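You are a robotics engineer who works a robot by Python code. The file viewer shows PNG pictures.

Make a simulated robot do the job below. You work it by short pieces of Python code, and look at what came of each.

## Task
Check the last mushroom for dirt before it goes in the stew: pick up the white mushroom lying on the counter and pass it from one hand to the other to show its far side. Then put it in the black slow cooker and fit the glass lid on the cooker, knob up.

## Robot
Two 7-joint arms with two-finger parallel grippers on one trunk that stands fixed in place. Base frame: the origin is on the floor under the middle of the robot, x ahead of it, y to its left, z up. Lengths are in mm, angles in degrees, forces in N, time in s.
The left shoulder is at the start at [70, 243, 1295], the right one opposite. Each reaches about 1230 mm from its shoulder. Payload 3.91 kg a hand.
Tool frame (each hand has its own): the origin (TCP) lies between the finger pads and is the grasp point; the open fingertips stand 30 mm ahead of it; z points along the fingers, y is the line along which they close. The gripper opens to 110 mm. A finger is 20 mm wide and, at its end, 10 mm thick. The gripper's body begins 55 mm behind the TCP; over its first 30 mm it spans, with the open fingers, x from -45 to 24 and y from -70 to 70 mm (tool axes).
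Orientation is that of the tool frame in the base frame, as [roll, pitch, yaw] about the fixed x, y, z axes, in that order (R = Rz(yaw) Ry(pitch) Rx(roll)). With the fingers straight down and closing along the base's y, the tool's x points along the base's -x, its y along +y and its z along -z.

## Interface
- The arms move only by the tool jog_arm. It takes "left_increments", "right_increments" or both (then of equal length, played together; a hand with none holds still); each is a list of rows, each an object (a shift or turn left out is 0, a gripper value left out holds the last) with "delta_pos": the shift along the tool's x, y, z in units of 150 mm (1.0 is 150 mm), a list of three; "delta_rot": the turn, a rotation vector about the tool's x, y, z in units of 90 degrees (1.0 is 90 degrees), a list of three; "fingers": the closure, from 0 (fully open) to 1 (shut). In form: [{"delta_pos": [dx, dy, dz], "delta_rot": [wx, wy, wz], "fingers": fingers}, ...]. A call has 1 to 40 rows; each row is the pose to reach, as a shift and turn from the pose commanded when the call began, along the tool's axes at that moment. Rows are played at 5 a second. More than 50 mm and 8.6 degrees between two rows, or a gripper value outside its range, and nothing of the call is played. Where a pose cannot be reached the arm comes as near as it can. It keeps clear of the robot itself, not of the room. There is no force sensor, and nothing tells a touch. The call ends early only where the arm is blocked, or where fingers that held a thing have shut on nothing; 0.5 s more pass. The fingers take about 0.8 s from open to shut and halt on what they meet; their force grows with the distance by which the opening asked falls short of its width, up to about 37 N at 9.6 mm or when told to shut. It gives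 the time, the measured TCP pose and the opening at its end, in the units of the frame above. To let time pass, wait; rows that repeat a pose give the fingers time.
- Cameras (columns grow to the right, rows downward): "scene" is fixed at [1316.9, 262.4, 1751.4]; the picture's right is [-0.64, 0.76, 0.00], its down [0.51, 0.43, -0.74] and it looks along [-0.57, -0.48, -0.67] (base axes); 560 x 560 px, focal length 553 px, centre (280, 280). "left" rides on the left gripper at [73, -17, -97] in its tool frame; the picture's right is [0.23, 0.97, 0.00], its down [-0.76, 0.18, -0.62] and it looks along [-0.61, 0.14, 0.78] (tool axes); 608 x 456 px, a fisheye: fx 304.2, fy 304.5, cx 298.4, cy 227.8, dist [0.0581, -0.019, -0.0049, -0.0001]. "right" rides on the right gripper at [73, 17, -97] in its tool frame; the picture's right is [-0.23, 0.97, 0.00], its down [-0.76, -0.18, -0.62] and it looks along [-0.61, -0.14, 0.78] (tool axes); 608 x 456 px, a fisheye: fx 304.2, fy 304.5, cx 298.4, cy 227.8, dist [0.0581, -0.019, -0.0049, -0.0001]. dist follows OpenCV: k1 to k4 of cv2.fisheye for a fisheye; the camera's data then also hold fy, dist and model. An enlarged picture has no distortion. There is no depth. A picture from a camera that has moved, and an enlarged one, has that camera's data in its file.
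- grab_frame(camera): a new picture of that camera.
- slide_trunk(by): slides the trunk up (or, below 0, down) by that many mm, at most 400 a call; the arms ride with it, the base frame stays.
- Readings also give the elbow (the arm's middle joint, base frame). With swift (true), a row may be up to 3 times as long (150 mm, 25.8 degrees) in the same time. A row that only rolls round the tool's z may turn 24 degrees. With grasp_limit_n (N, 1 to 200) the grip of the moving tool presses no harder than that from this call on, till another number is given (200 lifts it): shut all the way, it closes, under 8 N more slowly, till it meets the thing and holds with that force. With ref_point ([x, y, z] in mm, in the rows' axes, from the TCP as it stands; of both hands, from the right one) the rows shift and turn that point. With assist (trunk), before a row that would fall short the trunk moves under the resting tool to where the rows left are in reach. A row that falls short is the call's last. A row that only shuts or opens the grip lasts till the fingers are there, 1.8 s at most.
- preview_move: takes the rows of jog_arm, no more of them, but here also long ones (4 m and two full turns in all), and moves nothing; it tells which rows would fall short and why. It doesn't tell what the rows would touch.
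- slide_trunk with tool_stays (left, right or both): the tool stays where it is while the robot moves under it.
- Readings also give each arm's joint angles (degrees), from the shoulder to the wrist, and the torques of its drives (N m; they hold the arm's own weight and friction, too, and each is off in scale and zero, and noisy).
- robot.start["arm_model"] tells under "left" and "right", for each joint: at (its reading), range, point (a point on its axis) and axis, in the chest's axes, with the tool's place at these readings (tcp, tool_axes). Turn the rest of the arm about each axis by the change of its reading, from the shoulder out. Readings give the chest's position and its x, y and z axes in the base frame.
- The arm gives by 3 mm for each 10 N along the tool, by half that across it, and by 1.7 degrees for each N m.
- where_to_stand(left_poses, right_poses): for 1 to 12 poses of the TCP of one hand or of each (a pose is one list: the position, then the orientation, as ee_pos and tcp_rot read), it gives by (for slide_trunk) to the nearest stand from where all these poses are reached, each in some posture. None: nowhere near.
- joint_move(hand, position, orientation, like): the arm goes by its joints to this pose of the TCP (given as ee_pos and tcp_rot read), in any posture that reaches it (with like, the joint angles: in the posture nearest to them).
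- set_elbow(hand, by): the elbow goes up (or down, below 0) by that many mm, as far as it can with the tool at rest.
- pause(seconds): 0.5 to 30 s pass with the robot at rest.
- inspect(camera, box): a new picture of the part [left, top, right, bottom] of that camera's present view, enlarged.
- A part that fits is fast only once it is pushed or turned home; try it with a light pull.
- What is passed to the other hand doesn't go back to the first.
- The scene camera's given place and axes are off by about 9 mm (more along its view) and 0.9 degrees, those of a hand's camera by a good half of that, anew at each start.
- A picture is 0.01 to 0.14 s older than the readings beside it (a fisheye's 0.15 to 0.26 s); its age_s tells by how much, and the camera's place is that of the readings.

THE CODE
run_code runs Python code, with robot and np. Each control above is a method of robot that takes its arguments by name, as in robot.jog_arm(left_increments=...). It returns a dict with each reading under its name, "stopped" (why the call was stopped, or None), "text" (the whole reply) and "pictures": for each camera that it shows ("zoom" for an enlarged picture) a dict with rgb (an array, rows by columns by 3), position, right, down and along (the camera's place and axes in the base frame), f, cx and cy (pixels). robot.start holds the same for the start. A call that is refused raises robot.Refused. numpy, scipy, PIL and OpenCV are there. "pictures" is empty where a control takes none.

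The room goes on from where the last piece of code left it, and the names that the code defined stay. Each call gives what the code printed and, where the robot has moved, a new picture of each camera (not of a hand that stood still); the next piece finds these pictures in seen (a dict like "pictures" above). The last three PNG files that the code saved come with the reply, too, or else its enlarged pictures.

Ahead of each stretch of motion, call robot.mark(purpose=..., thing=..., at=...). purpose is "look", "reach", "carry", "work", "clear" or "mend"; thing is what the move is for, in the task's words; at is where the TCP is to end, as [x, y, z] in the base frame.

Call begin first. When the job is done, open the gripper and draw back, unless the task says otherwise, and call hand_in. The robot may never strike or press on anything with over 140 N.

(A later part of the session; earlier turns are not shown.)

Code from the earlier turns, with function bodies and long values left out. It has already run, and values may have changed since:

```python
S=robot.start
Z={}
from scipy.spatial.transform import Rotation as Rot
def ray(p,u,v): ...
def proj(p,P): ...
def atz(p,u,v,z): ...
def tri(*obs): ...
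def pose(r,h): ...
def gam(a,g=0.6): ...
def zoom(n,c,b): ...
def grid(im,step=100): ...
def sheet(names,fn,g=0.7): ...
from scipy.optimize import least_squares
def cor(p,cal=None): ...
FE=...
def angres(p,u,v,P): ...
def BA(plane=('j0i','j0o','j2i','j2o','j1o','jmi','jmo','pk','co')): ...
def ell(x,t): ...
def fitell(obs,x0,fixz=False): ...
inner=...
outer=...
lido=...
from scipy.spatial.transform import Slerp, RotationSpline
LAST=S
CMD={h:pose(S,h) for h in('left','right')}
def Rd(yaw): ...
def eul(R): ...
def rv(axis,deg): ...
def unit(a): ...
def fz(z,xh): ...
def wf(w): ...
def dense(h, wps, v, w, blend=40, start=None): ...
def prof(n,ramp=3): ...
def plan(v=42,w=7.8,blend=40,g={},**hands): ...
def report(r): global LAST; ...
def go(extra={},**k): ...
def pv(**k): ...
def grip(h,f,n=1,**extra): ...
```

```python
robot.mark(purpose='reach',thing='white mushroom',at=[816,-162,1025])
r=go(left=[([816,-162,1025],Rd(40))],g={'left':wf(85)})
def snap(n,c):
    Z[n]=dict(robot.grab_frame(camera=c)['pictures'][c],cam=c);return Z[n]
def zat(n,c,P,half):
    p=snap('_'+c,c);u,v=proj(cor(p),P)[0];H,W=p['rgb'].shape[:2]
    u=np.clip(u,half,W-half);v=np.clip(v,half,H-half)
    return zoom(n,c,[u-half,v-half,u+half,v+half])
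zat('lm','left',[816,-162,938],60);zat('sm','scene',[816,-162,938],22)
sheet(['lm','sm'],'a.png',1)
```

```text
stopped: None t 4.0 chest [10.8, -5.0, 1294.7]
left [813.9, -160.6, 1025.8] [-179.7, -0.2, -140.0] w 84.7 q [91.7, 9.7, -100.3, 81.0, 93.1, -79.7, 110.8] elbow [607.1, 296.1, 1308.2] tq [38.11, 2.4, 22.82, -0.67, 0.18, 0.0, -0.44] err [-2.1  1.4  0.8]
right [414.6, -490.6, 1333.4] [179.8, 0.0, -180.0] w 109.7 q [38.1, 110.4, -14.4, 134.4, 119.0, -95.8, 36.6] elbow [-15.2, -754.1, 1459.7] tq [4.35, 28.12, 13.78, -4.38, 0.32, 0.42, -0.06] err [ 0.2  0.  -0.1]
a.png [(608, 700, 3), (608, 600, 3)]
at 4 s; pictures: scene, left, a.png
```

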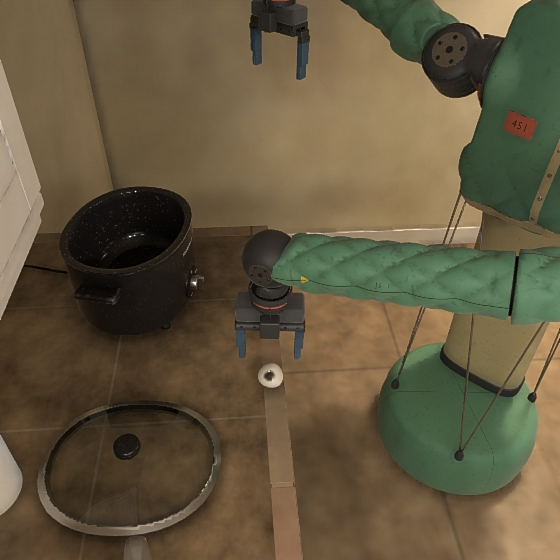

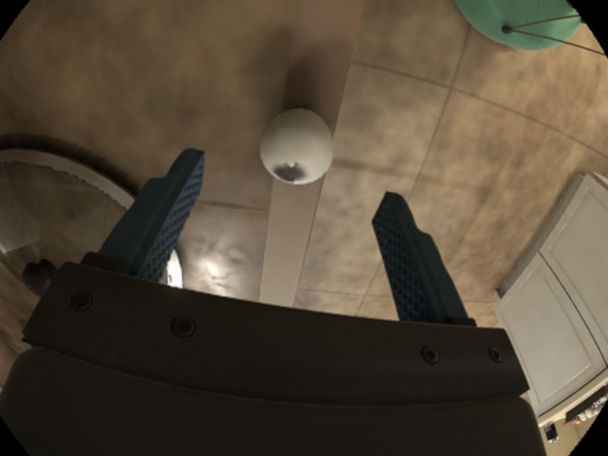

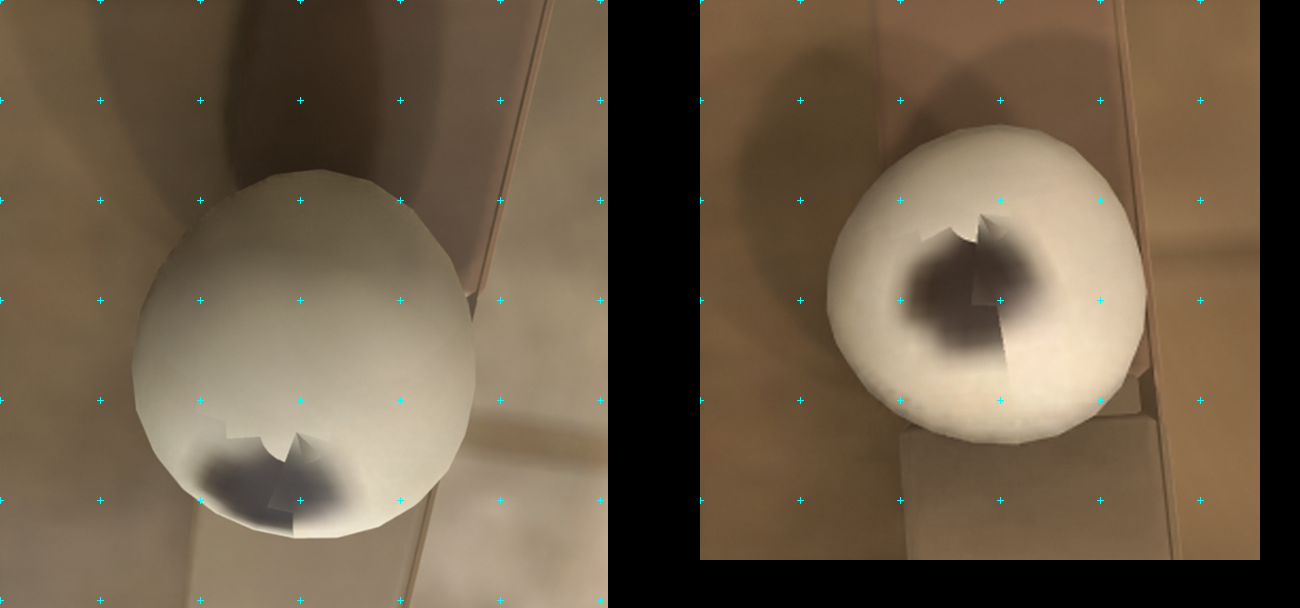

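```python
FE['m1']=[('lm',297,433),('sm',280,214)];FE['m2']=[('lm',292,513),('sm',297,306)];FE['m3']=[('lm',227,438),('sm',221,241)]
for k in('m1','m2','m3'):print(tri(*[(cor(n),u,v) for n,u,v in FE[k]]))
X=BA()
out={'lm':[(320,169),(372,181),(413,209),(450,257),(470,310),(476,380),(468,435),(448,477),(400,513),(340,537),(295,538),(230,521),(180,486),(150,445),(132,370),(143,305),(175,247),(225,197),(272,176)],
'sm':[(300,124),(340,130),(373,147),(415,195),(440,250),(447,297),(435,355),(397,413),(357,436),(310,444),(250,438),(195,418),(150,372),(127,300),(136,240),(175,182),(240,136)],
'lfa':[(390,417),(405,436),(413,465),(405,493),(380,514),(350,520)]}
def fitball(out,x0):
    def f(x):
        A=Rot.from_rotvec(x[6:9]).as_matrix()/x[3:6];r=[]
        for n,pts in out.items():
            p=cor(n)
            for u,v in pts:
                o,d=ray(p,u,v);o=(o-x[:3])@A;d=unit(d@A);r.append(24*(np.linalg.norm(np.cross(o,d))-1))
        return np.r_[r,(x[3:6]-24)*.1,x[6:9]*.01]
    s=least_squares(f,np.r_[x0,24,23,25,0,0,0]);print(s.x[:6],np.round(Rot.from_rotvec(s.x[6:9]).as_matrix().T,2).tolist(),s.fun);return s.x
MB=fitball(out,[816,-162,940])
zat('lk','left',[1088,-226,960],45);zoom('ll','left',[0,110,220,330])
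sheet(['lk','ll'],'a.png',.6)
```

```text
(array([ 820. , -159.5,  960.7]), [0.8645667364203398, 0.8645667364203098])
(array([ 828.5, -149.1,  956.6]), [0.7424011625477689, 0.7424011625477595])
(array([ 828.1, -163.4,  958.9]), [0.9700296841129132, 0.9700296841128248])
scene [7.48, -2.45, 13.52, 0.38, 0.4, -0.78]
left [-0.11, -0.92, 6.4, -0.19, 0.41, -0.71]
right [-3.31, 6.83, 17.82, -0.3, 0.12, -0.13]
cost 16.571033340636063 180
zero [ 752.6 -433.3  995.2] [0.2 0.1 0.2]
low [ 730.7 -446.1  976.4] [0.1 0.1 0.1]
a [ 732.8 -447.3 1059.3] [0.2 0.2 0.1]
K [ 774.5 -423.4 1060.2] [0. 0.]
j0i [ 687.8 -306.   915.7] [0.3 0.9 1.1]
j0o [ 662.1 -280.3  915.9] [0.3 0.9 1.2]
j2i [971.  -24.5 915.9] [0.2 0.2]
j2o [944.5   2.3 915.8] [0.4 0.4]
j1o [ 803.2 -138.8  916.1] [0.1 0.1]
jmi [ 546.6 -447.1  916. ] [0.1 0.1]
jmo [ 519.9 -421.3  915.9] [0.5 0.5]
pk [ 501.8 -501.5  916. ] [0.4 0.4]
co [ 445.5 -495.5  916. ] [0.4 0.4]
m1 [ 819.3 -159.1  961.1] [0.1 0.1]
m2 [ 827.8 -148.7  956.9] [0.1 0.1]
m3 [ 827.3 -163.   959.3] [0.2 0.2]
[ 817.7 -159.   943.5   22.8   24.3   18.8] [[0.77, -0.63, -0.08], [0.62, 0.77, -0.12], [0.14, 0.04, 0.99]] [ 0.5  0.6  0.1 -0.5 -0.9 -0.8  0.1  0.7 -0.   0.  -0.1  0.3  0.8  0.9
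  0.4 -0.2 -0.7 -0.2  0.1  0.3  0.7  0.6 -0.3 -0.3  0.   0.3  0.7  0.3
 -0.6 -0.9 -0.   0.4  0.4 -0.1 -1.  -0.5 -0.3  0.2  0.4 -0.  -0.7 -1.4
 -0.1  0.  -0.5 -0.   0.  -0. ]
a.png [(608, 700, 3), (608, 700, 3)]
at 4 s; pictures: a.png
```

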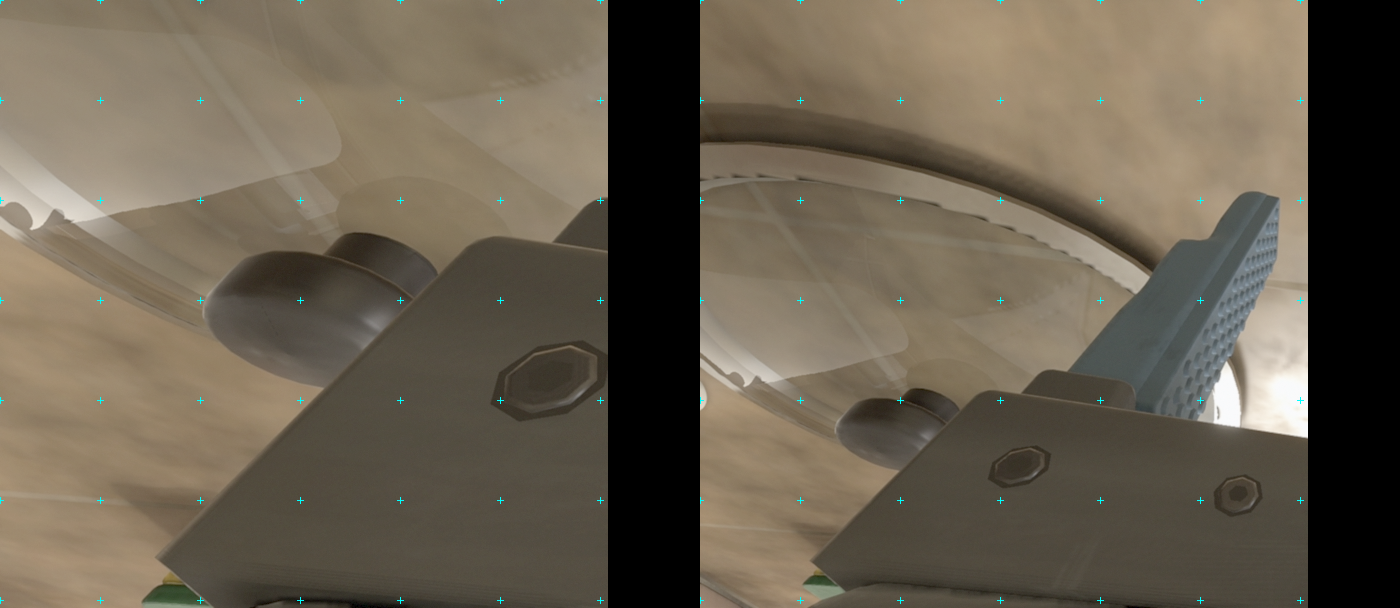

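```python
CMD['left']=pose(LAST,'left')
robot.mark(purpose='reach',thing='white mushroom',at=[817.5,-159,954])
r=go(left=[([817.5,-159,954],Rd(40))],v=25)
r=grip('left',1.0,grasp_limit_n=12)
zat('lm2','left',[817,-159,941],80);zat('sm2','scene',[817,-159,941],35)
sheet(['lm2','sm2'],'a.png',1)
```

```text
stopped: None t 5.6 chest [10.7, -5.0, 1294.5]
left [817.7, -159.7, 953.6] [179.6, 0.3, -140.1] w 84.7 q [88.4, 8.4, -103.6, 78.4, 90.8, -76.2, 110.0] elbow [610.4, 284.6, 1269.8] tq [38.54, 2.0, 22.48, -1.05, 0.06, -0.12, -0.45] err [ 0.2 -0.7 -0.4]
right [414.2, -490.6, 1333.4] [179.8, 0.0, -180.0] w 109.7 q [38.2, 110.5, -14.5, 134.4, 119.0, -95.8, 36.5] elbow [-14.7, -752.3, 1456.8] tq [3.82, 27.09, 13.61, -4.81, 0.12, 0.47, -0.1] err [-0.2  0.  -0.1]
stopped: None t 9.0 chest [10.8, -5.0, 1294.5]
left [818.1, -160.3, 955.2] [179.5, 0.2, -140.1] w 44.0 q [88.2, 8.5, -103.4, 78.4, 90.8, -76.4, 109.9] elbow [609.3, 287.1, 1269.6] tq [39.39, 1.38, 22.33, -0.67, 0.23, 0.04, -0.51] err [ 0.6 -1.3  1.2]
right [414.4, -490.6, 1333.4] [179.8, 0.0, -180.0] w 109.7 q [38.1, 110.4, -14.4, 134.4, 119.0, -95.8, 36.6] elbow [-14.7, -752.3, 1456.8] tq [4.52, 27.98, 13.48, -4.89, 0.17, 0.38, -0.14] err [ 0.   0.  -0.1]
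a.png [(608, 700, 3), (608, 600, 3)]
at 9 s; pictures: scene, left, a.png
```

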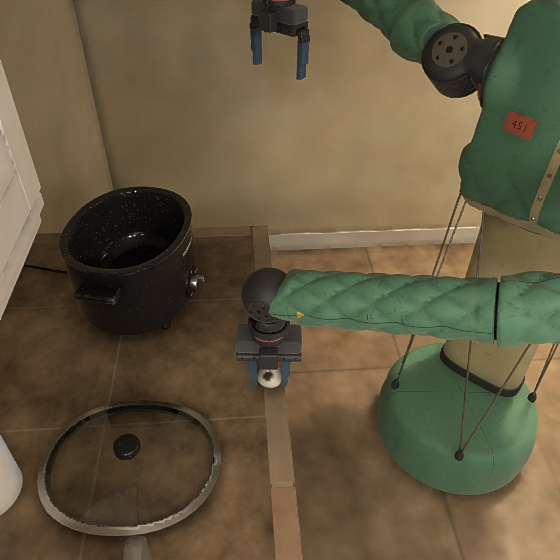

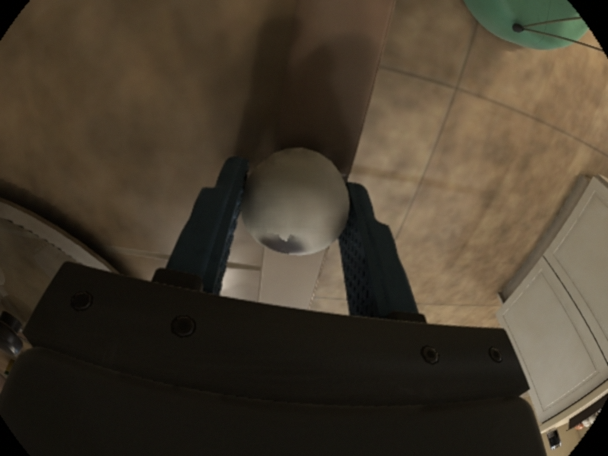

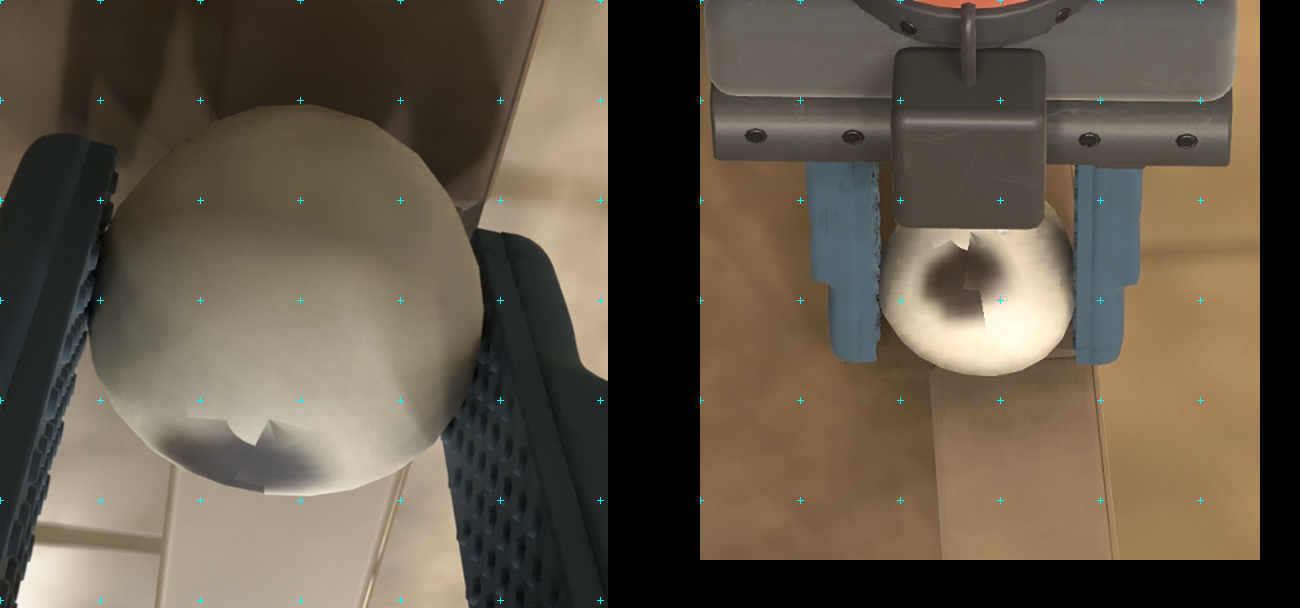

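```python
out2={'lm2':[(300,104),(360,119),(420,155),(470,235),(484,310),(465,390),(410,461),(350,488),(290,495),(220,482),(160,452),(105,390),(88,315),(115,215),(170,150),(230,112)],
'sm2':[(180,290),(192,330),(228,363),(290,376),(335,362),(365,328),(375,280),(362,225),(195,232)]}
MB2=fitball(out2,[817,-160,941])
p,R=pose(LAST,'left');mL=R.T@(MB2[:3]-p);print('mushroom in left tool',mL)
yaw=18
H=np.array([790,-250,1220.])
RL=rv([0,0,1],yaw)@rv([1,0,0],-70)@Rd(90)
RR=rv([0,0,1],yaw)@rv([1,0,0],70)@Rd(0)
print(RL.T.round(2).tolist(),RR.T.round(2).tolist())
pL=H-RL@mL;pRpre=H-RR[:,2]*105
print(pL,pRpre)
kw=dict(left=[([817.5,-159,1030],Rd(40)),(pL,RL)],right=[(pRpre,RR)],g={'right':wf(80)},blend=60)
PP=pv(**kw)
```

```text
[ 817.9 -160.9  940.3   21.5   22.5   23.1] [[0.68, 0.72, -0.13], [-0.64, 0.67, 0.37], [0.35, -0.17, 0.92]] [ 0.3  0.  -0.  -0.6 -0.4 -0.1  0.4  0.  -0.3 -0.4  0.   0.6  0.3 -0.4
 -0.4  0.4  0.   0.2 -0.3 -0.3  0.4  0.2 -0.3  0.7 -0.4 -0.3 -0.2 -0.1
  0.   0.   0.1]
mushroom in left tool [ 0.6 -0.5 14.9]
[[0.11, -0.33, 0.94], [-0.95, -0.31, -0.0], [0.29, -0.89, -0.34]] [[-0.95, -0.31, 0.0], [-0.11, 0.33, 0.94], [-0.29, 0.89, -0.34]]
[ 785.2 -236.6 1224.5] [ 820.5 -343.8 1255.9]
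[17, 17] right hand would fall short: row 15, 16, 17 (row 15: joint 1, 5 at its end (1 is at the shoulder); short by 29.0 mm and 5.0 degrees; another posture of the arm reaches the last pose; with assist the robot looks for a place from which the rows are in reach)
at 9 s; pictures: scene
```

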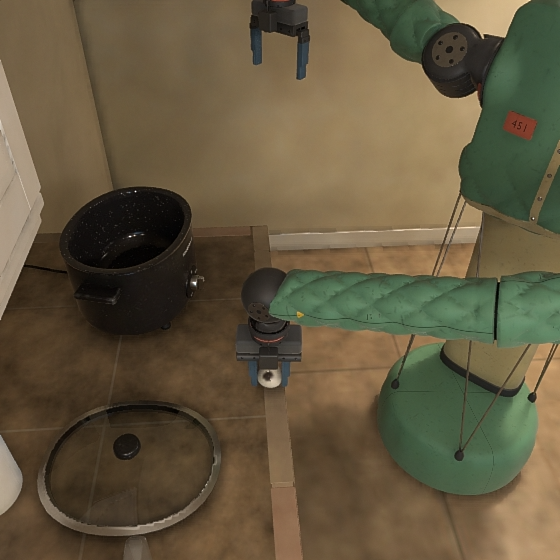

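```python
AM=S['arm_model']
def FK(h,q,r=None):
    r=r or LAST;m=AM[h];R=np.eye(3);t=np.zeros(3);pts=[];axs=[]
    for i in range(7):
        a=R@unit(m['axis'][i]);p=R@np.array(m['point'][i])+t;pts.append(p);axs.append(a)
        Q=Rot.from_rotvec(a*np.radians(q[i]-m['at'][i])).as_matrix();R=Q@R;t=Q@(t-p)+p
    C=np.array(r['chest axes']).T;c=np.array(r['chest position'])
    return C@(R@m['tcp']+t)+c,C@R@np.array(m['tool_axes']).T,np.array(pts)@C.T+c,np.array(axs)@C.T
print(FK('left',LAST['left_joint angles'])[0],LAST['left_ee_pos'])
def sim(h,path,q=None,r=None):
    q=np.array(LAST[h+'_joint angles'] if q is None else q,float);Q=[]
    for p,R in path:
        for it in range(15):
            P,RR_,pts,axs=FK(h,q,r)
            e=np.r_[(p-P)/300,Rot.from_matrix(R@RR_.T).as_rotvec()]
            J=np.vstack([np.cross(axs,P-pts).T/300,axs.T])
            q+=np.degrees(J.T@np.linalg.solve(J@J.T+0.003*np.eye(6),e))*.7
        Q.append(q.copy())
    return np.array(Q),np.linalg.norm(p-P)
for H,yaw,tl,tr in [([790,-250,1220],18,95,40),([790,-250,1200],10,90,45),([790,-230,1150],10,90,45),([790,-230,1150],0,85,45),([790,-230,1150],15,95,35),([790,-230,1150],15,80,45)]:
    H=np.array(H,float)
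    RL=rv([0,0,1],yaw)@rv([1,0,0],-tl)@Rd(90);RR=rv([0,0,1],yaw)@rv([1,0,0],tr)@Rd(0)
    print('---',H,yaw,tl,tr)
    PP=pv(left=[([817.5,-159,1030],Rd(40)),(H-RL@mL,RL)],right=[(H-RR[:,2]*105,RR),(H-RR[:,2]*14,RR)],blend=60)
    for h in PP:
        Q,e=sim(h,PP[h]);print(h,Q[-1],e.round(1),FK(h,Q[-1])[2][[3,5]].round().tolist())
```

```text
[ 813.6 -156.7  960.1] [818.1, -160.3, 955.2]
--- [ 790. -250. 1220.] 18 95 40
[19, 19] every row is in reach
left [ 63.6  19.9 -67.1 100.3  66.8 -11.2 180.2] 0.0 [[545.0, 393.0, 1077.0], [726.0, -56.0, 1201.0]]
right [-52.8 135.2  43.1  92.6 158.3 -66.8  -0.7] 0.0 [[410.0, -608.0, 1515.0], [831.0, -375.0, 1376.0]]
--- [ 790. -250. 1200.] 10 90 45
[19, 19] every row is in reach
left [ 67.4  21.  -71.1  96.9 109.3 -15.5 141.6] 0.0 [[555.0, 402.0, 1107.0], [754.0, -48.0, 1199.0]]
right [-54.3 132.3  43.2  95.  161.1 -60.    2.4] 0.0 [[400.0, -628.0, 1495.0], [815.0, -392.0, 1344.0]]
--- [ 790. -230. 1150.] 10 90 45
[19, 19] every row is in reach
left [ 61.7  22.  -68.6  96.8 112.9 -17.4 133.1] 0.0 [[532.0, 412.0, 1063.0], [754.0, -28.0, 1149.0]]
right [-58.8 133.1  44.5  95.8 159.7 -55.9   1.7] 0.0 [[419.0, -622.0, 1472.0], [815.0, -372.0, 1294.0]]
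--- [ 790. -230. 1150.] 0 85 45
[17, 17] every row is in reach
left [ 62.9  20.5 -66.6  92.2 122.1 -31.7 124.3] 0.0 [[541.0, 398.0, 1072.0], [789.0, -26.0, 1167.0]]
right [-57.2 131.   43.6  99.6 157.3 -47.6  10.6] 0.0 [[403.0, -636.0, 1473.0], [790.0, -374.0, 1294.0]]
--- [ 790. -230. 1150.] 15 95 35
[19, 19] every row is in reach
left [ 59.8  22.  -68.8  98.4 109.1  -9.3 135. ] 0.0 [[524.0, 412.0, 1048.0], [737.0, -33.0, 1132.0]]
right [-56.4 136.4  43.   95.6 151.4 -58.8   4.4] 0.0 [[429.0, -599.0, 1497.0], [820.0, -343.0, 1317.0]]
--- [ 790. -230. 1150.] 15 80 45
[18, 18] every row is in reach
left [ 73.1  24.5 -80.5  99.8  81.6 -14.7 173.5] 0.0 [[560.0, 432.0, 1154.0], [737.0, -35.0, 1185.0]]
right [-59.5 134.2  44.8  93.9 160.4 -60.   -2.4] 0.0 [[428.0, -614.0, 1471.0], [827.0, -369.0, 1294.0]]
at 9 s; pictures: scene
```

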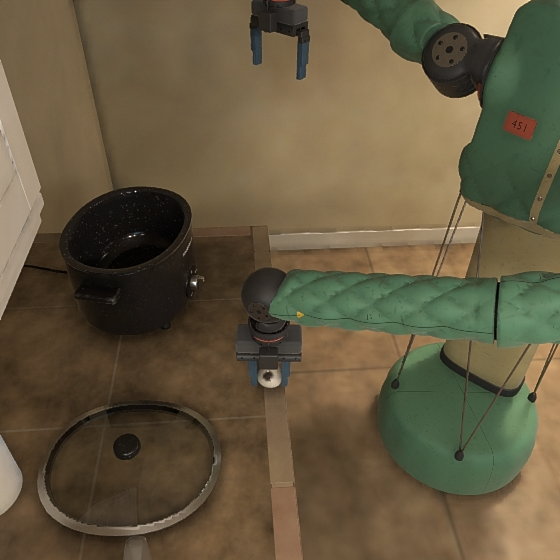

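```python
print('wall foot',atz(cor('0scene'),270,250,0),atz(cor('0scene'),478,242,0))
def IK(h,p,R,ref,wt=None):
    lo,hi=np.array(AM[h]['range']).T
    def f(q):
        P,RR_,_,_=FK(h,q);return np.r_[P-p,300*Rot.from_matrix(R@RR_.T).as_rotvec(),(q-ref)*0.01*(1 if wt is None else np.array(wt))]
    s=least_squares(f,np.clip(ref,lo+4,hi-4),bounds=(lo+3,hi-3));return s.x,np.linalg.norm(s.fun[:6])
q0=np.array(LAST['right_joint angles'])
for H,yaw,tl,tr in [([790,-230,1170],10,70,70),([790,-230,1150],5,75,60),([790,-230,1150],10,65,65)]:
    H=np.array(H,float)
    RL=rv([0,0,1],yaw)@rv([1,0,0],-tl)@Rd(90);RR=rv([0,0,1],yaw)@rv([1,0,0],tr)@Rd(0)
    print('---',H,yaw,tl,tr)
    rows,PP=plan(left=[([817.5,-159,1030],Rd(40)),(H-RL@mL,RL)],blend=60)
    Q,e=sim('left',PP['left']);print('left',Q[-1],FK('left',Q[-1])[2][[3,5]].round().tolist())
    q,e=IK('right',H-RR[:,2]*110,RR,np.array([85,50,-80,95,120,-70,36.]));print('right',q,e,FK('right',q)[2][[3,5]].round().tolist())
    for s in np.linspace(0,1,7):
        P,R_,pts,_=FK('right',q0+(q-q0)*s);print('   ',P,R_[:,2].round(2).tolist(),pts[3])
for nm,p,R in [('over',[814,-540,1160],Rd(30)),('in',[814,-540,980],Rd(30)),('knob',[1085,-226,980],rv([0,0,1],-20)@rv([0,1,0],-15)@Rd(0)),('lidon',[814,-540,1160],rv([0,0,1],61)@rv([0,1,0],-15)@Rd(0))]:
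    q,e=IK('right',np.array(p),R,q);print(nm,q,round(e,1),FK('right',q)[2][[3,5]].round().tolist())
```

```text
wall foot [ -357.9 -1184.      0. ] [-1125.3  -415.7     0. ]
--- [ 790. -230. 1170.] 10 70 70
left [ 78.2  23.6 -80.8  97.7  95.2 -26.6 163.7] [[574.0, 424.0, 1197.0], [756.0, -40.0, 1239.0]]
right [ 72.7  58.4 -67.   86.3 148.  -78.3  12.4] 0.0010150982523035915 [[375.0, -687.0, 1214.0], [839.0, -508.0, 1273.0]]
    [ 407.4 -485.2 1337.4] [0.0, 0.0, -1.0] [  -9.4 -754.6 1457.5]
    [ 462.4 -496.  1317.4] [-0.0, 0.29, -0.96] [  31.4 -776.8 1386.3]
    [ 525.3 -494.8 1293.7] [-0.02, 0.52, -0.85] [  86.3 -785.3 1323.7]
    [ 594.5 -478.3 1268.5] [-0.06, 0.7, -0.71] [ 152.1 -780.  1273.1]
    [ 667.1 -444.9 1244.4] [-0.1, 0.82, -0.56] [ 225.  -761.3 1237.2]
    [ 739.5 -395.1 1223.5] [-0.13, 0.89, -0.44] [ 300.9 -729.9 1217.5]
    [ 807.9 -331.8 1207.6] [-0.16, 0.93, -0.34] [ 375.2 -687.  1214.4]
--- [ 790. -230. 1150.] 5 75 60
left [ 71.6  22.8 -75.6  95.2 108.  -28.  144.6] [[562.0, 418.0, 1142.0], [772.0, -33.0, 1202.0]]
right [ 77.1  60.8 -71.4  91.6 139.3 -73.2  19.3] 0.0007474516356932452 [[362.0, -699.0, 1239.0], [813.0, -489.0, 1300.0]]
    [ 407.4 -485.2 1337.4] [0.0, 0.0, -1.0] [  -9.4 -754.6 1457.5]
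    [ 461.5 -495.2 1315. ] [0.02, 0.27, -0.96] [  27.8 -776.2 1388. ]
    [ 523.6 -492.  1289.6] [0.02, 0.49, -0.87] [  79.9 -785.2 1327.9]
    [ 591.6 -473.1 1263.8] [0.0, 0.65, -0.76] [ 143.7 -781.4 1280.8]
    [ 662.6 -437.4 1240. ] [-0.02, 0.76, -0.65] [ 215.2 -765.3 1249.6]
    [ 732.5 -386.7 1219.9] [-0.05, 0.83, -0.56] [ 289.6 -737.6 1235.7]
    [ 798.3 -324.9 1205. ] [-0.08, 0.86, -0.5] [ 362.4 -699.2 1239.3]
--- [ 790. -230. 1150.] 10 65 65
left [ 79.3  23.1 -82.5  97.1  93.2 -30.1 166.1] [[577.0, 419.0, 1204.0], [757.0, -47.0, 1236.0]]
right [ 74.4  58.5 -69.2  87.1 143.9 -78.1  13.5] 0.0009354287367213031 [[377.0, -687.0, 1222.0], [837.0, -498.0, 1277.0]]
    [ 407.4 -485.2 1337.4] [0.0, 0.0, -1.0] [  -9.4 -754.6 1457.5]
    [ 462.8 -497.3 1315.8] [0.0, 0.28, -0.96] [  31.  -776.8 1386. ]
    [ 526.2 -496.3 1289.9] [-0.02, 0.51, -0.86] [  85.9 -785.3 1323.5]
    [ 595.8 -479.  1262.4] [-0.05, 0.68, -0.73] [ 152.3 -780.  1273.8]
    [ 668.4 -444.  1236.1] [-0.09, 0.79, -0.6] [ 225.9 -761.3 1239.5]
    [ 740.1 -392.5 1213.6] [-0.13, 0.86, -0.5] [ 302.4 -729.9 1222.3]
    [ 807.3 -328.2 1196.5] [-0.16, 0.89, -0.42] [ 377.  -687.1 1222.2]
over [ 89.4  63.5 -83.   88.1  89.4 -96.4  -5.5] 0.0 [[347.0, -712.0, 1295.0], [814.0, -540.0, 1350.0]]
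in [ 78.6  62.8 -87.2  86.7  85.1 -82.3  -5.9] 0.0 [[348.0, -708.0, 1240.0], [814.0, -540.0, 1170.0]]
knob [ 81.2  21.7 -87.   49.7  72.3 -74.6  50.1] 0.0 [[583.0, -410.0, 1216.0], [1039.0, -209.0, 1164.0]]
lidon [ 83.2  67.1 -75.4  88.9  96.6 -86.7 -39.3] 0.0 [[316.0, -728.0, 1274.0], [790.0, -583.0, 1344.0]]
at 9 s; pictures: none, as the robot has not moved
```

```python
H=np.array([795,-232,1170.]);yaw=8
RL=rv([0,0,1],yaw)@rv([1,0,0],-75)@Rd(90);RR=rv([0,0,1],yaw)@rv([1,0,0],62)@Rd(0)
pL=H-RL@mL
kw=dict(left=[([817.5,-159,1020],Rd(40)),(pL,RL)],blend=50)
rows,_=plan(**kw);t=robot.preview_move(**rows)['text'];print(t)
if 'every row' in t:
    robot.mark(purpose='carry',thing='white mushroom',at=pL.round().tolist())
    r=go(**kw)
    zat('lm3','left',H,80);zat('sm3','scene',H,30)
    sheet(['lm3','sm3'],'a.png',.8)
```

```text
every row is in reach
stopped: None t 12.9 chest [8.5, -5.3, 1293.8]
left [794.6, -218.8, 1172.3] [-179.8, -74.7, -82.4] w 44.0 q [75.0, 23.4, -77.5, 96.8, 102.9, -25.4, 152.9] elbow [566.2, 422.1, 1170.6] tq [35.57, 0.28, 25.01, 6.21, 0.25, 0.99, -0.57] err [ 2.1 -1.1 -1. ]
right [414.6, -490.5, 1333.5] [179.8, 0.0, -180.0] w 109.7 q [38.3, 110.4, -14.7, 134.3, 118.9, -95.8, 36.4] elbow [-12.6, -754.5, 1458.2] tq [3.84, 26.68, 13.36, -4.45, 0.19, 0.34, -0.22] err [0.2 0.1 0. ]
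a.png [(608, 700, 3), (608, 600, 3)]
at 13 s; pictures: scene, left, a.png
```

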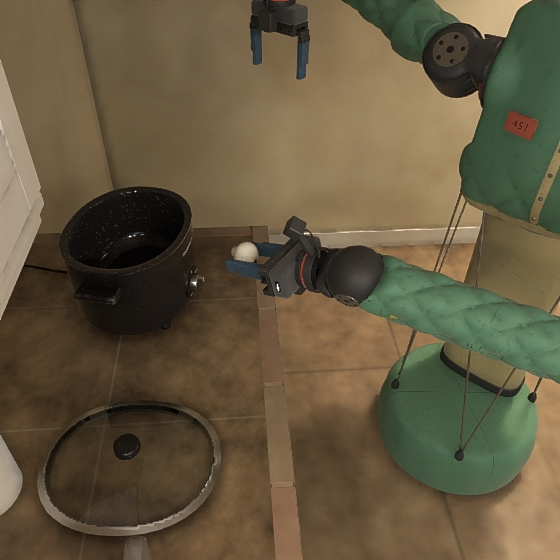

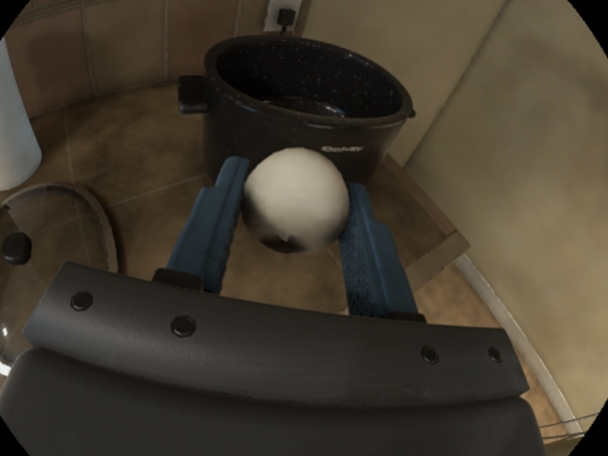

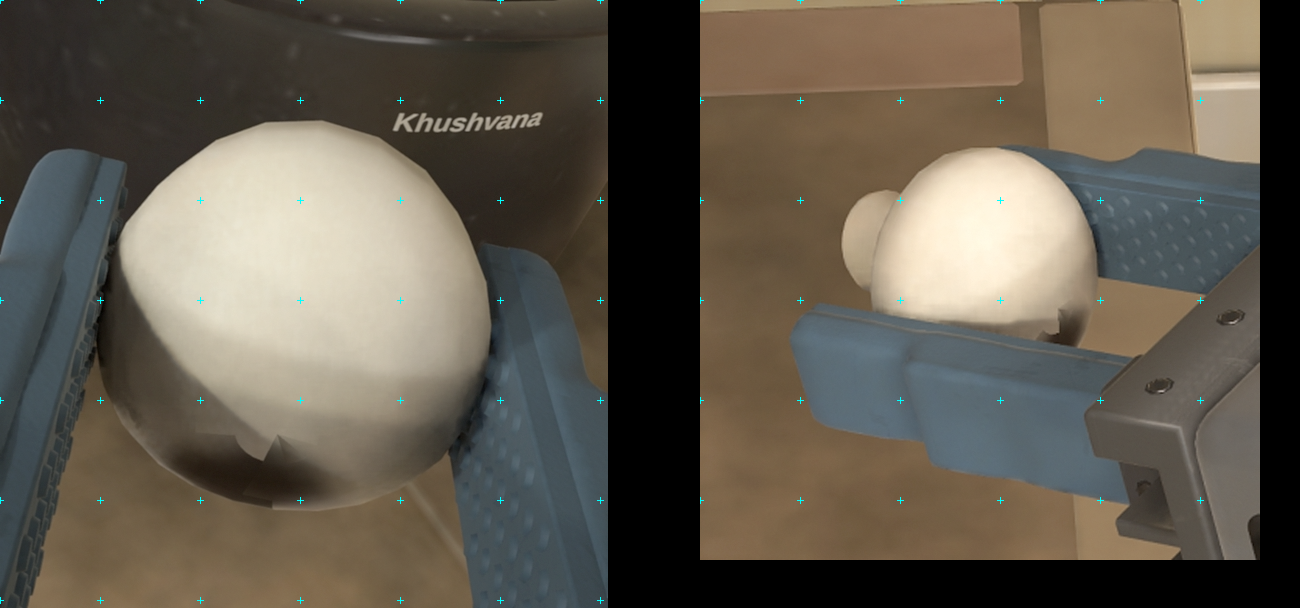

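```python
zoom('lc3','left',[175,0,425,190]);zoom('lk3','left',[0,215,66,281]);zoom('ll3','left',[0,170,200,370])
sheet(['lc3'],'a.png',.5);sheet(['lk3','ll3'],'b.png',.6)
out3={'lm3':[(320,121),(378,138),(428,175),(465,228),(487,285),(491,345),(450,455),(400,489),(320,511),(240,501),(170,469),(115,407),(98,335),(125,220),(160,183),(215,143),(265,124)],
'sm3':[(290,147),(340,161),(378,200),(397,255),(393,310),(380,342),(171,295),(178,245),(205,188),(245,156)]}
MB3=fitball(out3,H)
p,R=pose(LAST,'left');print(R.T@(MB3[:3]-p), p+R@mL)
```

```text
a.png [(608, 700, 3)]
b.png [(608, 700, 3), (608, 700, 3)]
[ 795.9 -233.4 1164.1   23.4   17.3   30.8] [[0.99, -0.08, 0.09], [0.08, 1.0, -0.01], [-0.09, 0.02, 1.0]] [-0.6 -1.  -1.4 -1.7 -1.2 -0.6  1.3  0.7 -0.1 -0.8 -0.1  0.6  0.4  0.3
 -0.4 -0.6 -0.5  1.2  0.7  0.7  0.7 -0.3 -1.6 -1.5  0.4  2.1  2.1 -0.1
 -0.7  0.7 -0.  -0.  -0. ]
[-4.1  0.7 16.3] [ 797.  -233.1 1169. ]
at 13 s; pictures: a.png, b.png
```

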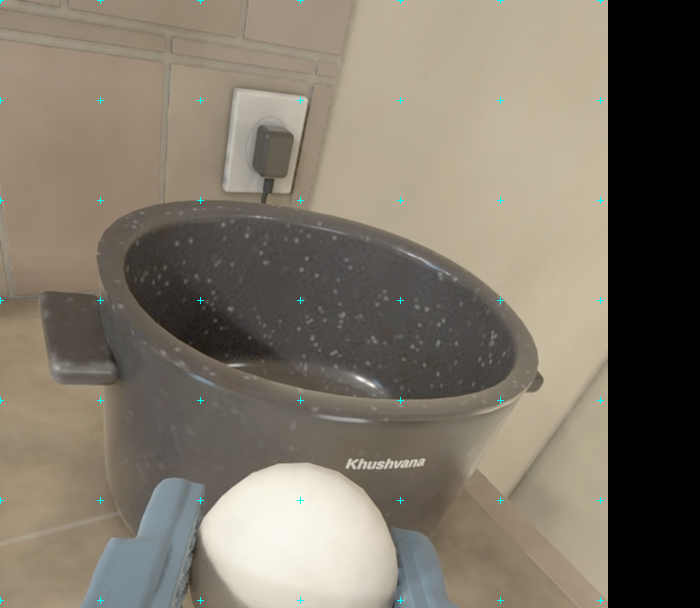

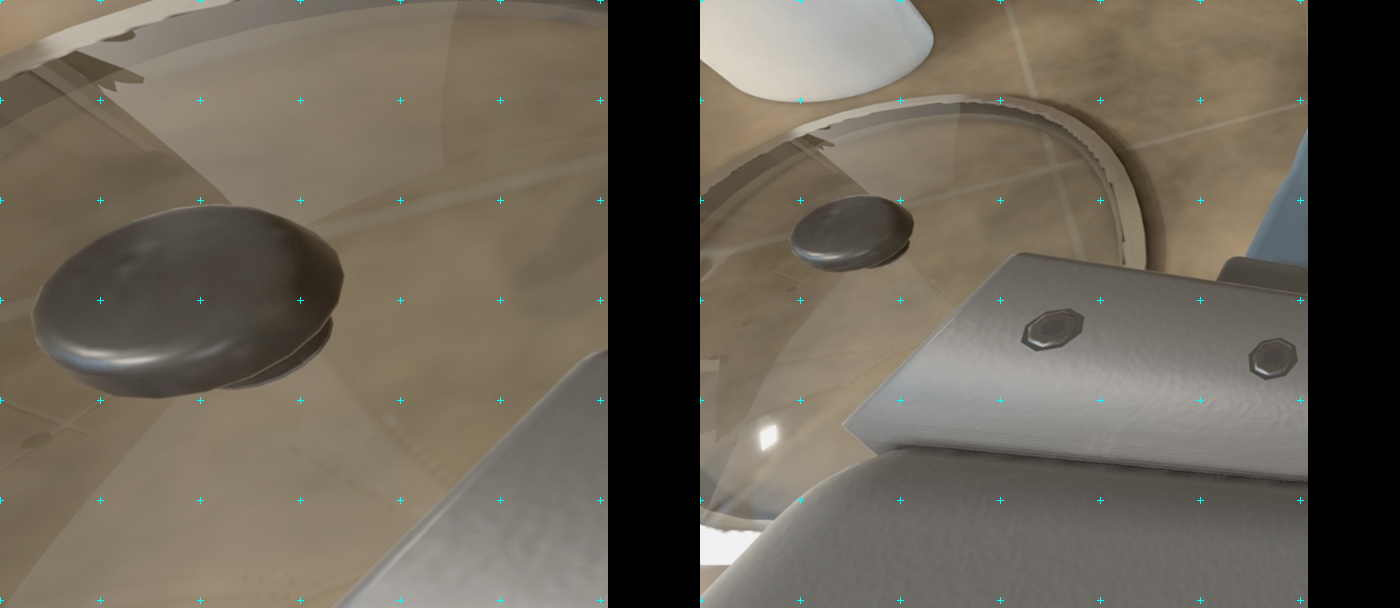

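```python
Hm=p+R@mL
pre=Hm-RR[:,2]*100
q,e=IK('right',pre,RR,np.array([85,50,-80,95,120,-70,36.]));print(q,e)
robot.mark(purpose='reach',thing='white mushroom',at=pre.round().tolist())
r=robot.joint_move(hand='right',position=pre.tolist(),orientation=eul(RR).tolist(),like=q.tolist())
CMD['right']=(pre,RR);report(r)
zat('rm','right',Hm,70);zat('sm4','scene',Hm-RR[:,2]*30,50);snap('l4','left')
sheet(['rm','sm4'],'a.png',.8)
```

```text
[ 77.   58.4 -70.   88.1 141.2 -76.8  17.4] 0.0008158672215834404
stopped: None t 17.5 chest [12.9, -3.8, 1293.1]
left [794.4, -219.1, 1172.2] [-179.9, -74.7, -82.5] w 44.0 q [75.4, 23.6, -77.9, 97.4, 102.2, -25.0, 153.9] elbow [563.6, 425.7, 1173.2] tq [36.02, 1.28, 24.64, 5.01, 0.28, 0.92, -0.45] err [ 1.9 -1.4 -1.1]
right [808.3, -321.9, 1216.0] [118.1, 0.1, -171.9] w 109.7 q [80.4, 60.0, -74.1, 90.2, 143.1, -75.0, 16.7] elbow [366.7, -691.9, 1254.4] tq [40.06, 4.5, 19.73, 4.81, 1.18, 0.55, -0.16] err [-1.  -1.3  0.1]
a.png [(608, 700, 3), (608, 600, 3)]
at 18 s; pictures: scene, right, a.png
```

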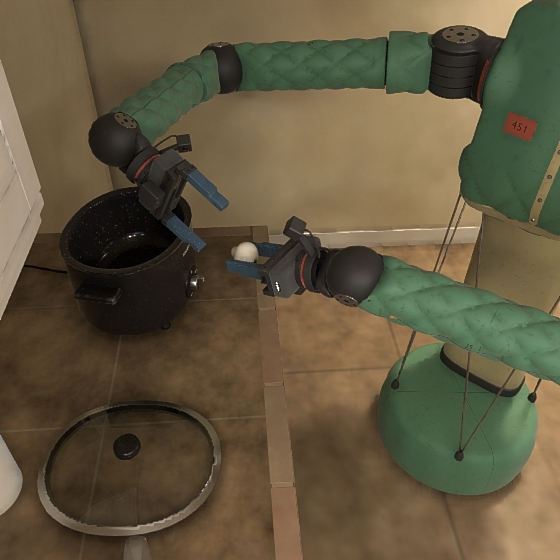

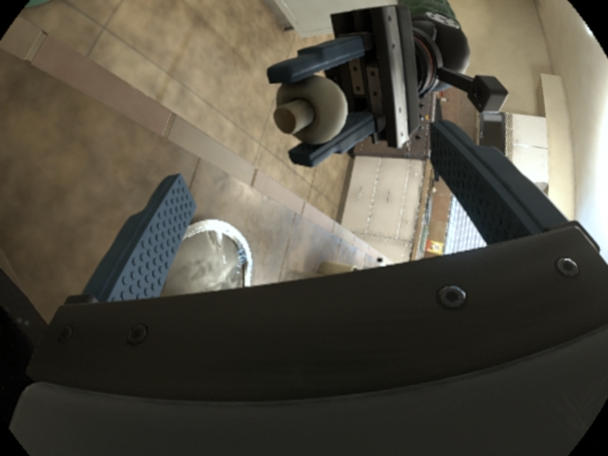

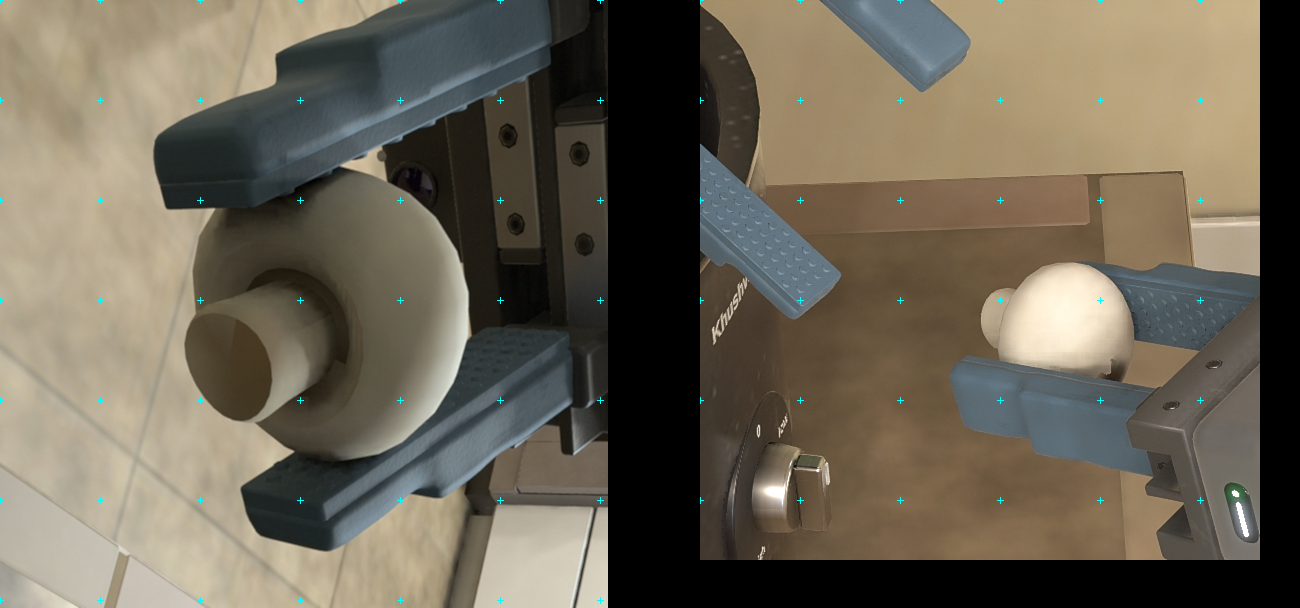

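```python
pl4,Rl4=pose(LAST,'left');pr4,Rr4=pose(LAST,'right')
for n,P in [('rm',pl4+Rl4@[sx*10,sy*22,30]) for sx in(-1,1) for sy in(-1,1)]+[('sm4',pr4+Rr4@[sx*10,sy*55,30]) for sx in(-1,1) for sy in(-1,1)]+[('sm4',pl4+Rl4@[10,-22,30])]:
    print(n,proj(cor(n),P))
out4={'rm':[(338,167),(385,181),(432,213),(462,260),(469,310),(463,360),(438,415),(398,446),(345,461),(285,450),(193,270),(200,235)],
'sm4':[(370,262),(400,272),(422,295),(433,325),(431,352),(422,378),(299,352),(304,320),(320,287),(343,268)]}
MB4=fitball(out4,H)
print('in right',Rr4.T@(MB4[:3]-pr4),'by left',Rr4.T@(pl4+Rl4@mL-pr4))
st,e=tri((cor('rm'),228,367),(cor('sm4'),298,319));print('stem end',Rr4.T@(st-pr4),e)
```

```text
rm [[225.4 487.8]]
rm [[153.  221.7]]
rm [[307.7 504.7]]
rm [[243.3 219.9]]
sm4 [[107.3 303.9]]
sm4 [[226.   93.7]]
sm4 [[147.6 270.6]]
sm4 [[268.5  60.2]]
sm4 [[268.9 354.2]]
[ 795.7 -231.7 1173.2   23.8   19.3   22.8] [[-0.79, -0.5, -0.36], [0.47, -0.87, 0.16], [-0.39, -0.04, 0.92]] [ 0.5  0.5  0.9  0.7 -0.2 -0.5  0.1  0.   0.1 -0.3 -0.5  0.5 -0.3 -1.
 -1.  -0.2 -0.2  0.2  0.3 -0.3  0.2  0.2 -0.  -0.5 -0.1 -0.1  0.   0.3]
in right [ -0.2   5.1 100.5] by left [ -1.    0.4 100.9]
stem end [  2.2 -10.7  80.3] [1.314472590866693, 1.314472590866766]
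at 18 s; pictures: none, as the robot has not moved
```

```python
Hm=pr4+Rr4@[-0.5,2.5,100.5]
RR2=rv([0,0,1],yaw)@rv([1,0,0],72)@Rd(0)
CMD['right']=pose(LAST,'right')
tg=Hm-RR2[:,2]*13
robot.mark(purpose='reach',thing='white mushroom',at=tg.round().tolist())
kw=dict(right=[(Hm-RR2[:,2]*55,RR2),(tg,RR2)],g={'right':wf(72)},v=22,w=5)
rows,_=plan(**kw);t=robot.preview_move(**rows)['text'];print(t)
if 'every row' in t:
    r=go(**kw)
    zat('rm5','right',Hm,90);zat('sm5','scene',Hm,35);zat('lm5','left',Hm,110)
    sheet(['rm5','sm5','lm5'],'a.png',.8)
```

```text
every row is in reach
stopped: None t 19.4 chest [12.9, -3.5, 1293.4]
left [794.2, -219.1, 1172.3] [-179.8, -74.7, -82.5] w 44.0 q [75.4, 23.6, -78.0, 97.4, 102.2, -24.9, 153.9] elbow [566.3, 425.1, 1173.9] tq [36.31, 1.37, 24.69, 5.16, 0.24, 1.04, -0.49] err [ 1.7 -1.4 -1. ]
right [799.6, -243.0, 1175.7] [108.1, -0.2, -172.2] w 71.9 q [70.9, 56.6, -68.7, 94.2, 147.0, -66.1, 14.8] elbow [383.3, -676.4, 1199.9] tq [40.66, 7.32, 19.99, 7.41, 0.98, 0.65, -0.1] err [1.7 2.1 0.8]
a.png [(608, 700, 3), (608, 600, 3), (608, 700, 3)]
at 19 s; pictures: scene, right, a.png
```

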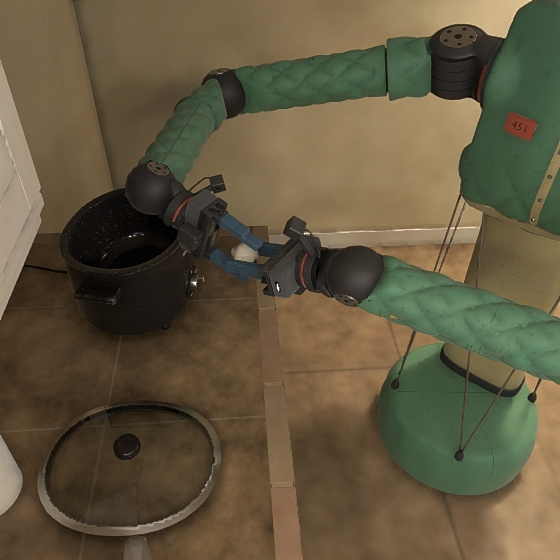

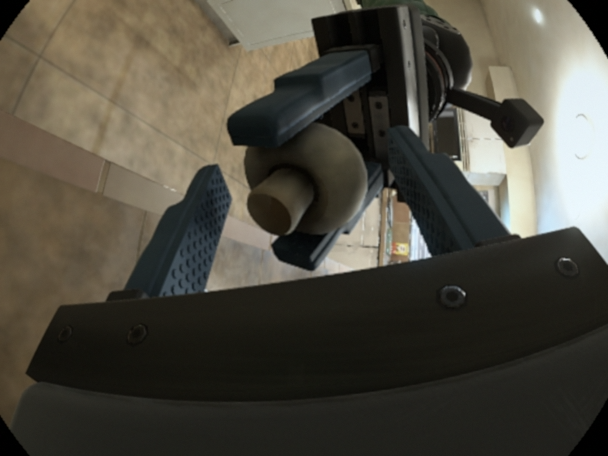

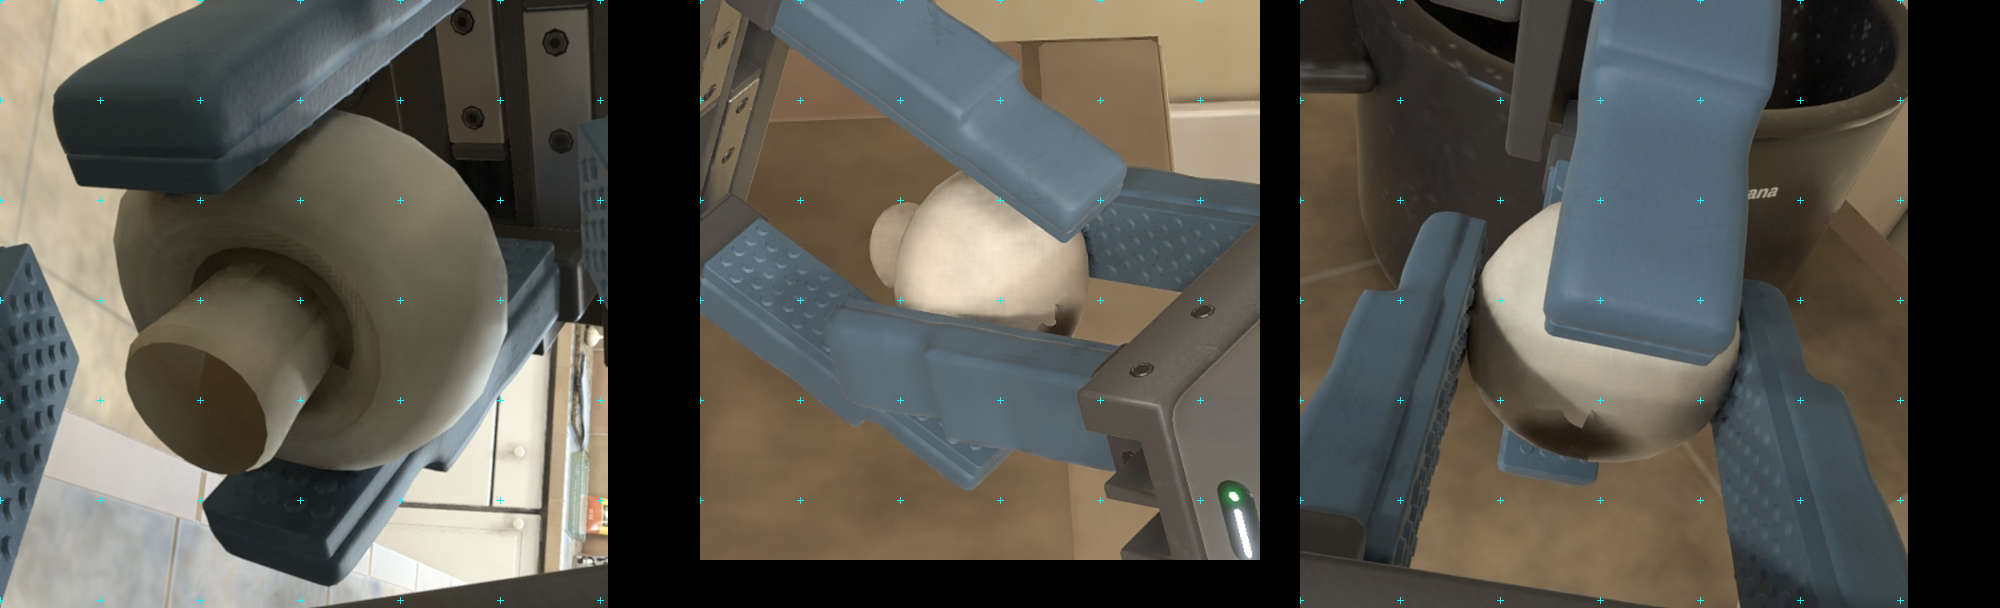

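```python
r=grip('right',1.0,grasp_limit_n=12)
```

```text
stopped: None t 21.7 chest [12.9, -3.4, 1293.4]
left [793.3, -218.2, 1173.3] [-179.9, -74.7, -82.4] w 44.0 q [75.4, 23.6, -78.0, 97.5, 102.2, -25.0, 154.0] elbow [566.3, 425.1, 1173.9] tq [36.3, 2.51, 23.59, 3.55, 0.22, 0.68, -0.62] err [ 0.8 -0.5  0. ]
right [799.5, -242.8, 1175.9] [108.0, -0.3, -172.1] w 44.7 q [70.8, 56.6, -68.6, 94.2, 147.0, -66.2, 15.0] elbow [380.9, -676.1, 1200.1] tq [40.75, 8.72, 21.04, 7.01, 1.54, 0.42, -0.17] err [1.6 2.3 1. ]
at 22 s; pictures: scene, right
```

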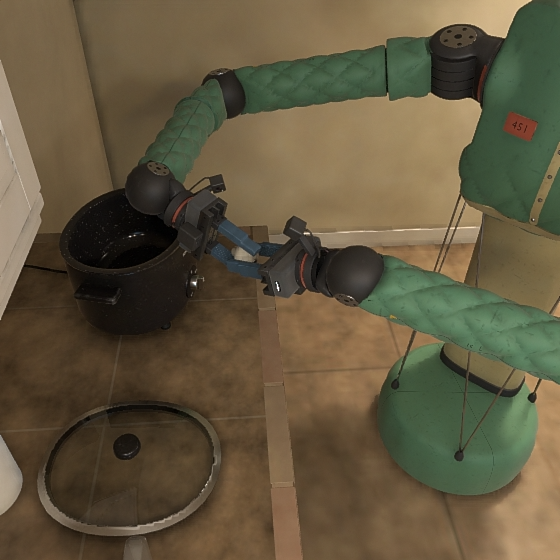

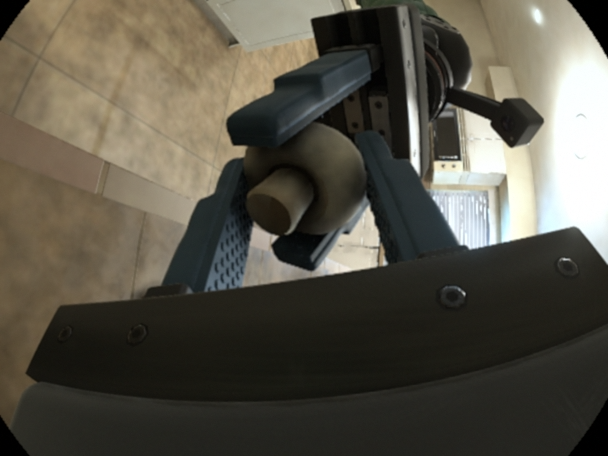

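```python
back=CMD['left'][0]-RL[:,2]*200
robot.mark(purpose='clear',thing='white mushroom',at=back.round().tolist())
rows,PP=plan(left=[(back,RL)])
rows['left_increments']=[{'fingers':wf(85)}]+rows['left_increments']
r=robot.jog_arm(**rows);CMD['left']=PP['left'][-1];report(r)
zat('rm6','right',Hm,90);zat('sm6','scene',Hm,35);zat('lm6','left',Hm,50)
sheet(['rm6','sm6','lm6'],'a.png',.8)
```

```text
stopped: None t 24.3 chest [12.8, -2.1, 1293.0]
left [766.0, -28.1, 1226.7] [179.8, -74.6, -81.6] w 85.2 q [72.5, 41.8, -68.8, 109.2, 113.2, -33.2, 146.5] elbow [482.0, 575.1, 1178.6] tq [31.65, 6.33, 24.6, 4.36, 0.4, 0.75, -0.48] err [ 0.4 -1.8  1.7]
right [799.7, -242.7, 1175.7] [107.8, -0.4, -172.2] w 44.7 q [70.7, 56.5, -68.5, 93.9, 147.2, -66.4, 14.9] elbow [383.7, -677.3, 1199.2] tq [40.51, 9.29, 20.43, 6.77, 1.17, 0.6, -0.15] err [1.8 2.4 0.8]
a.png [(608, 700, 3), (608, 600, 3), (608, 700, 3)]
at 24 s; pictures: scene, left, a.png
```

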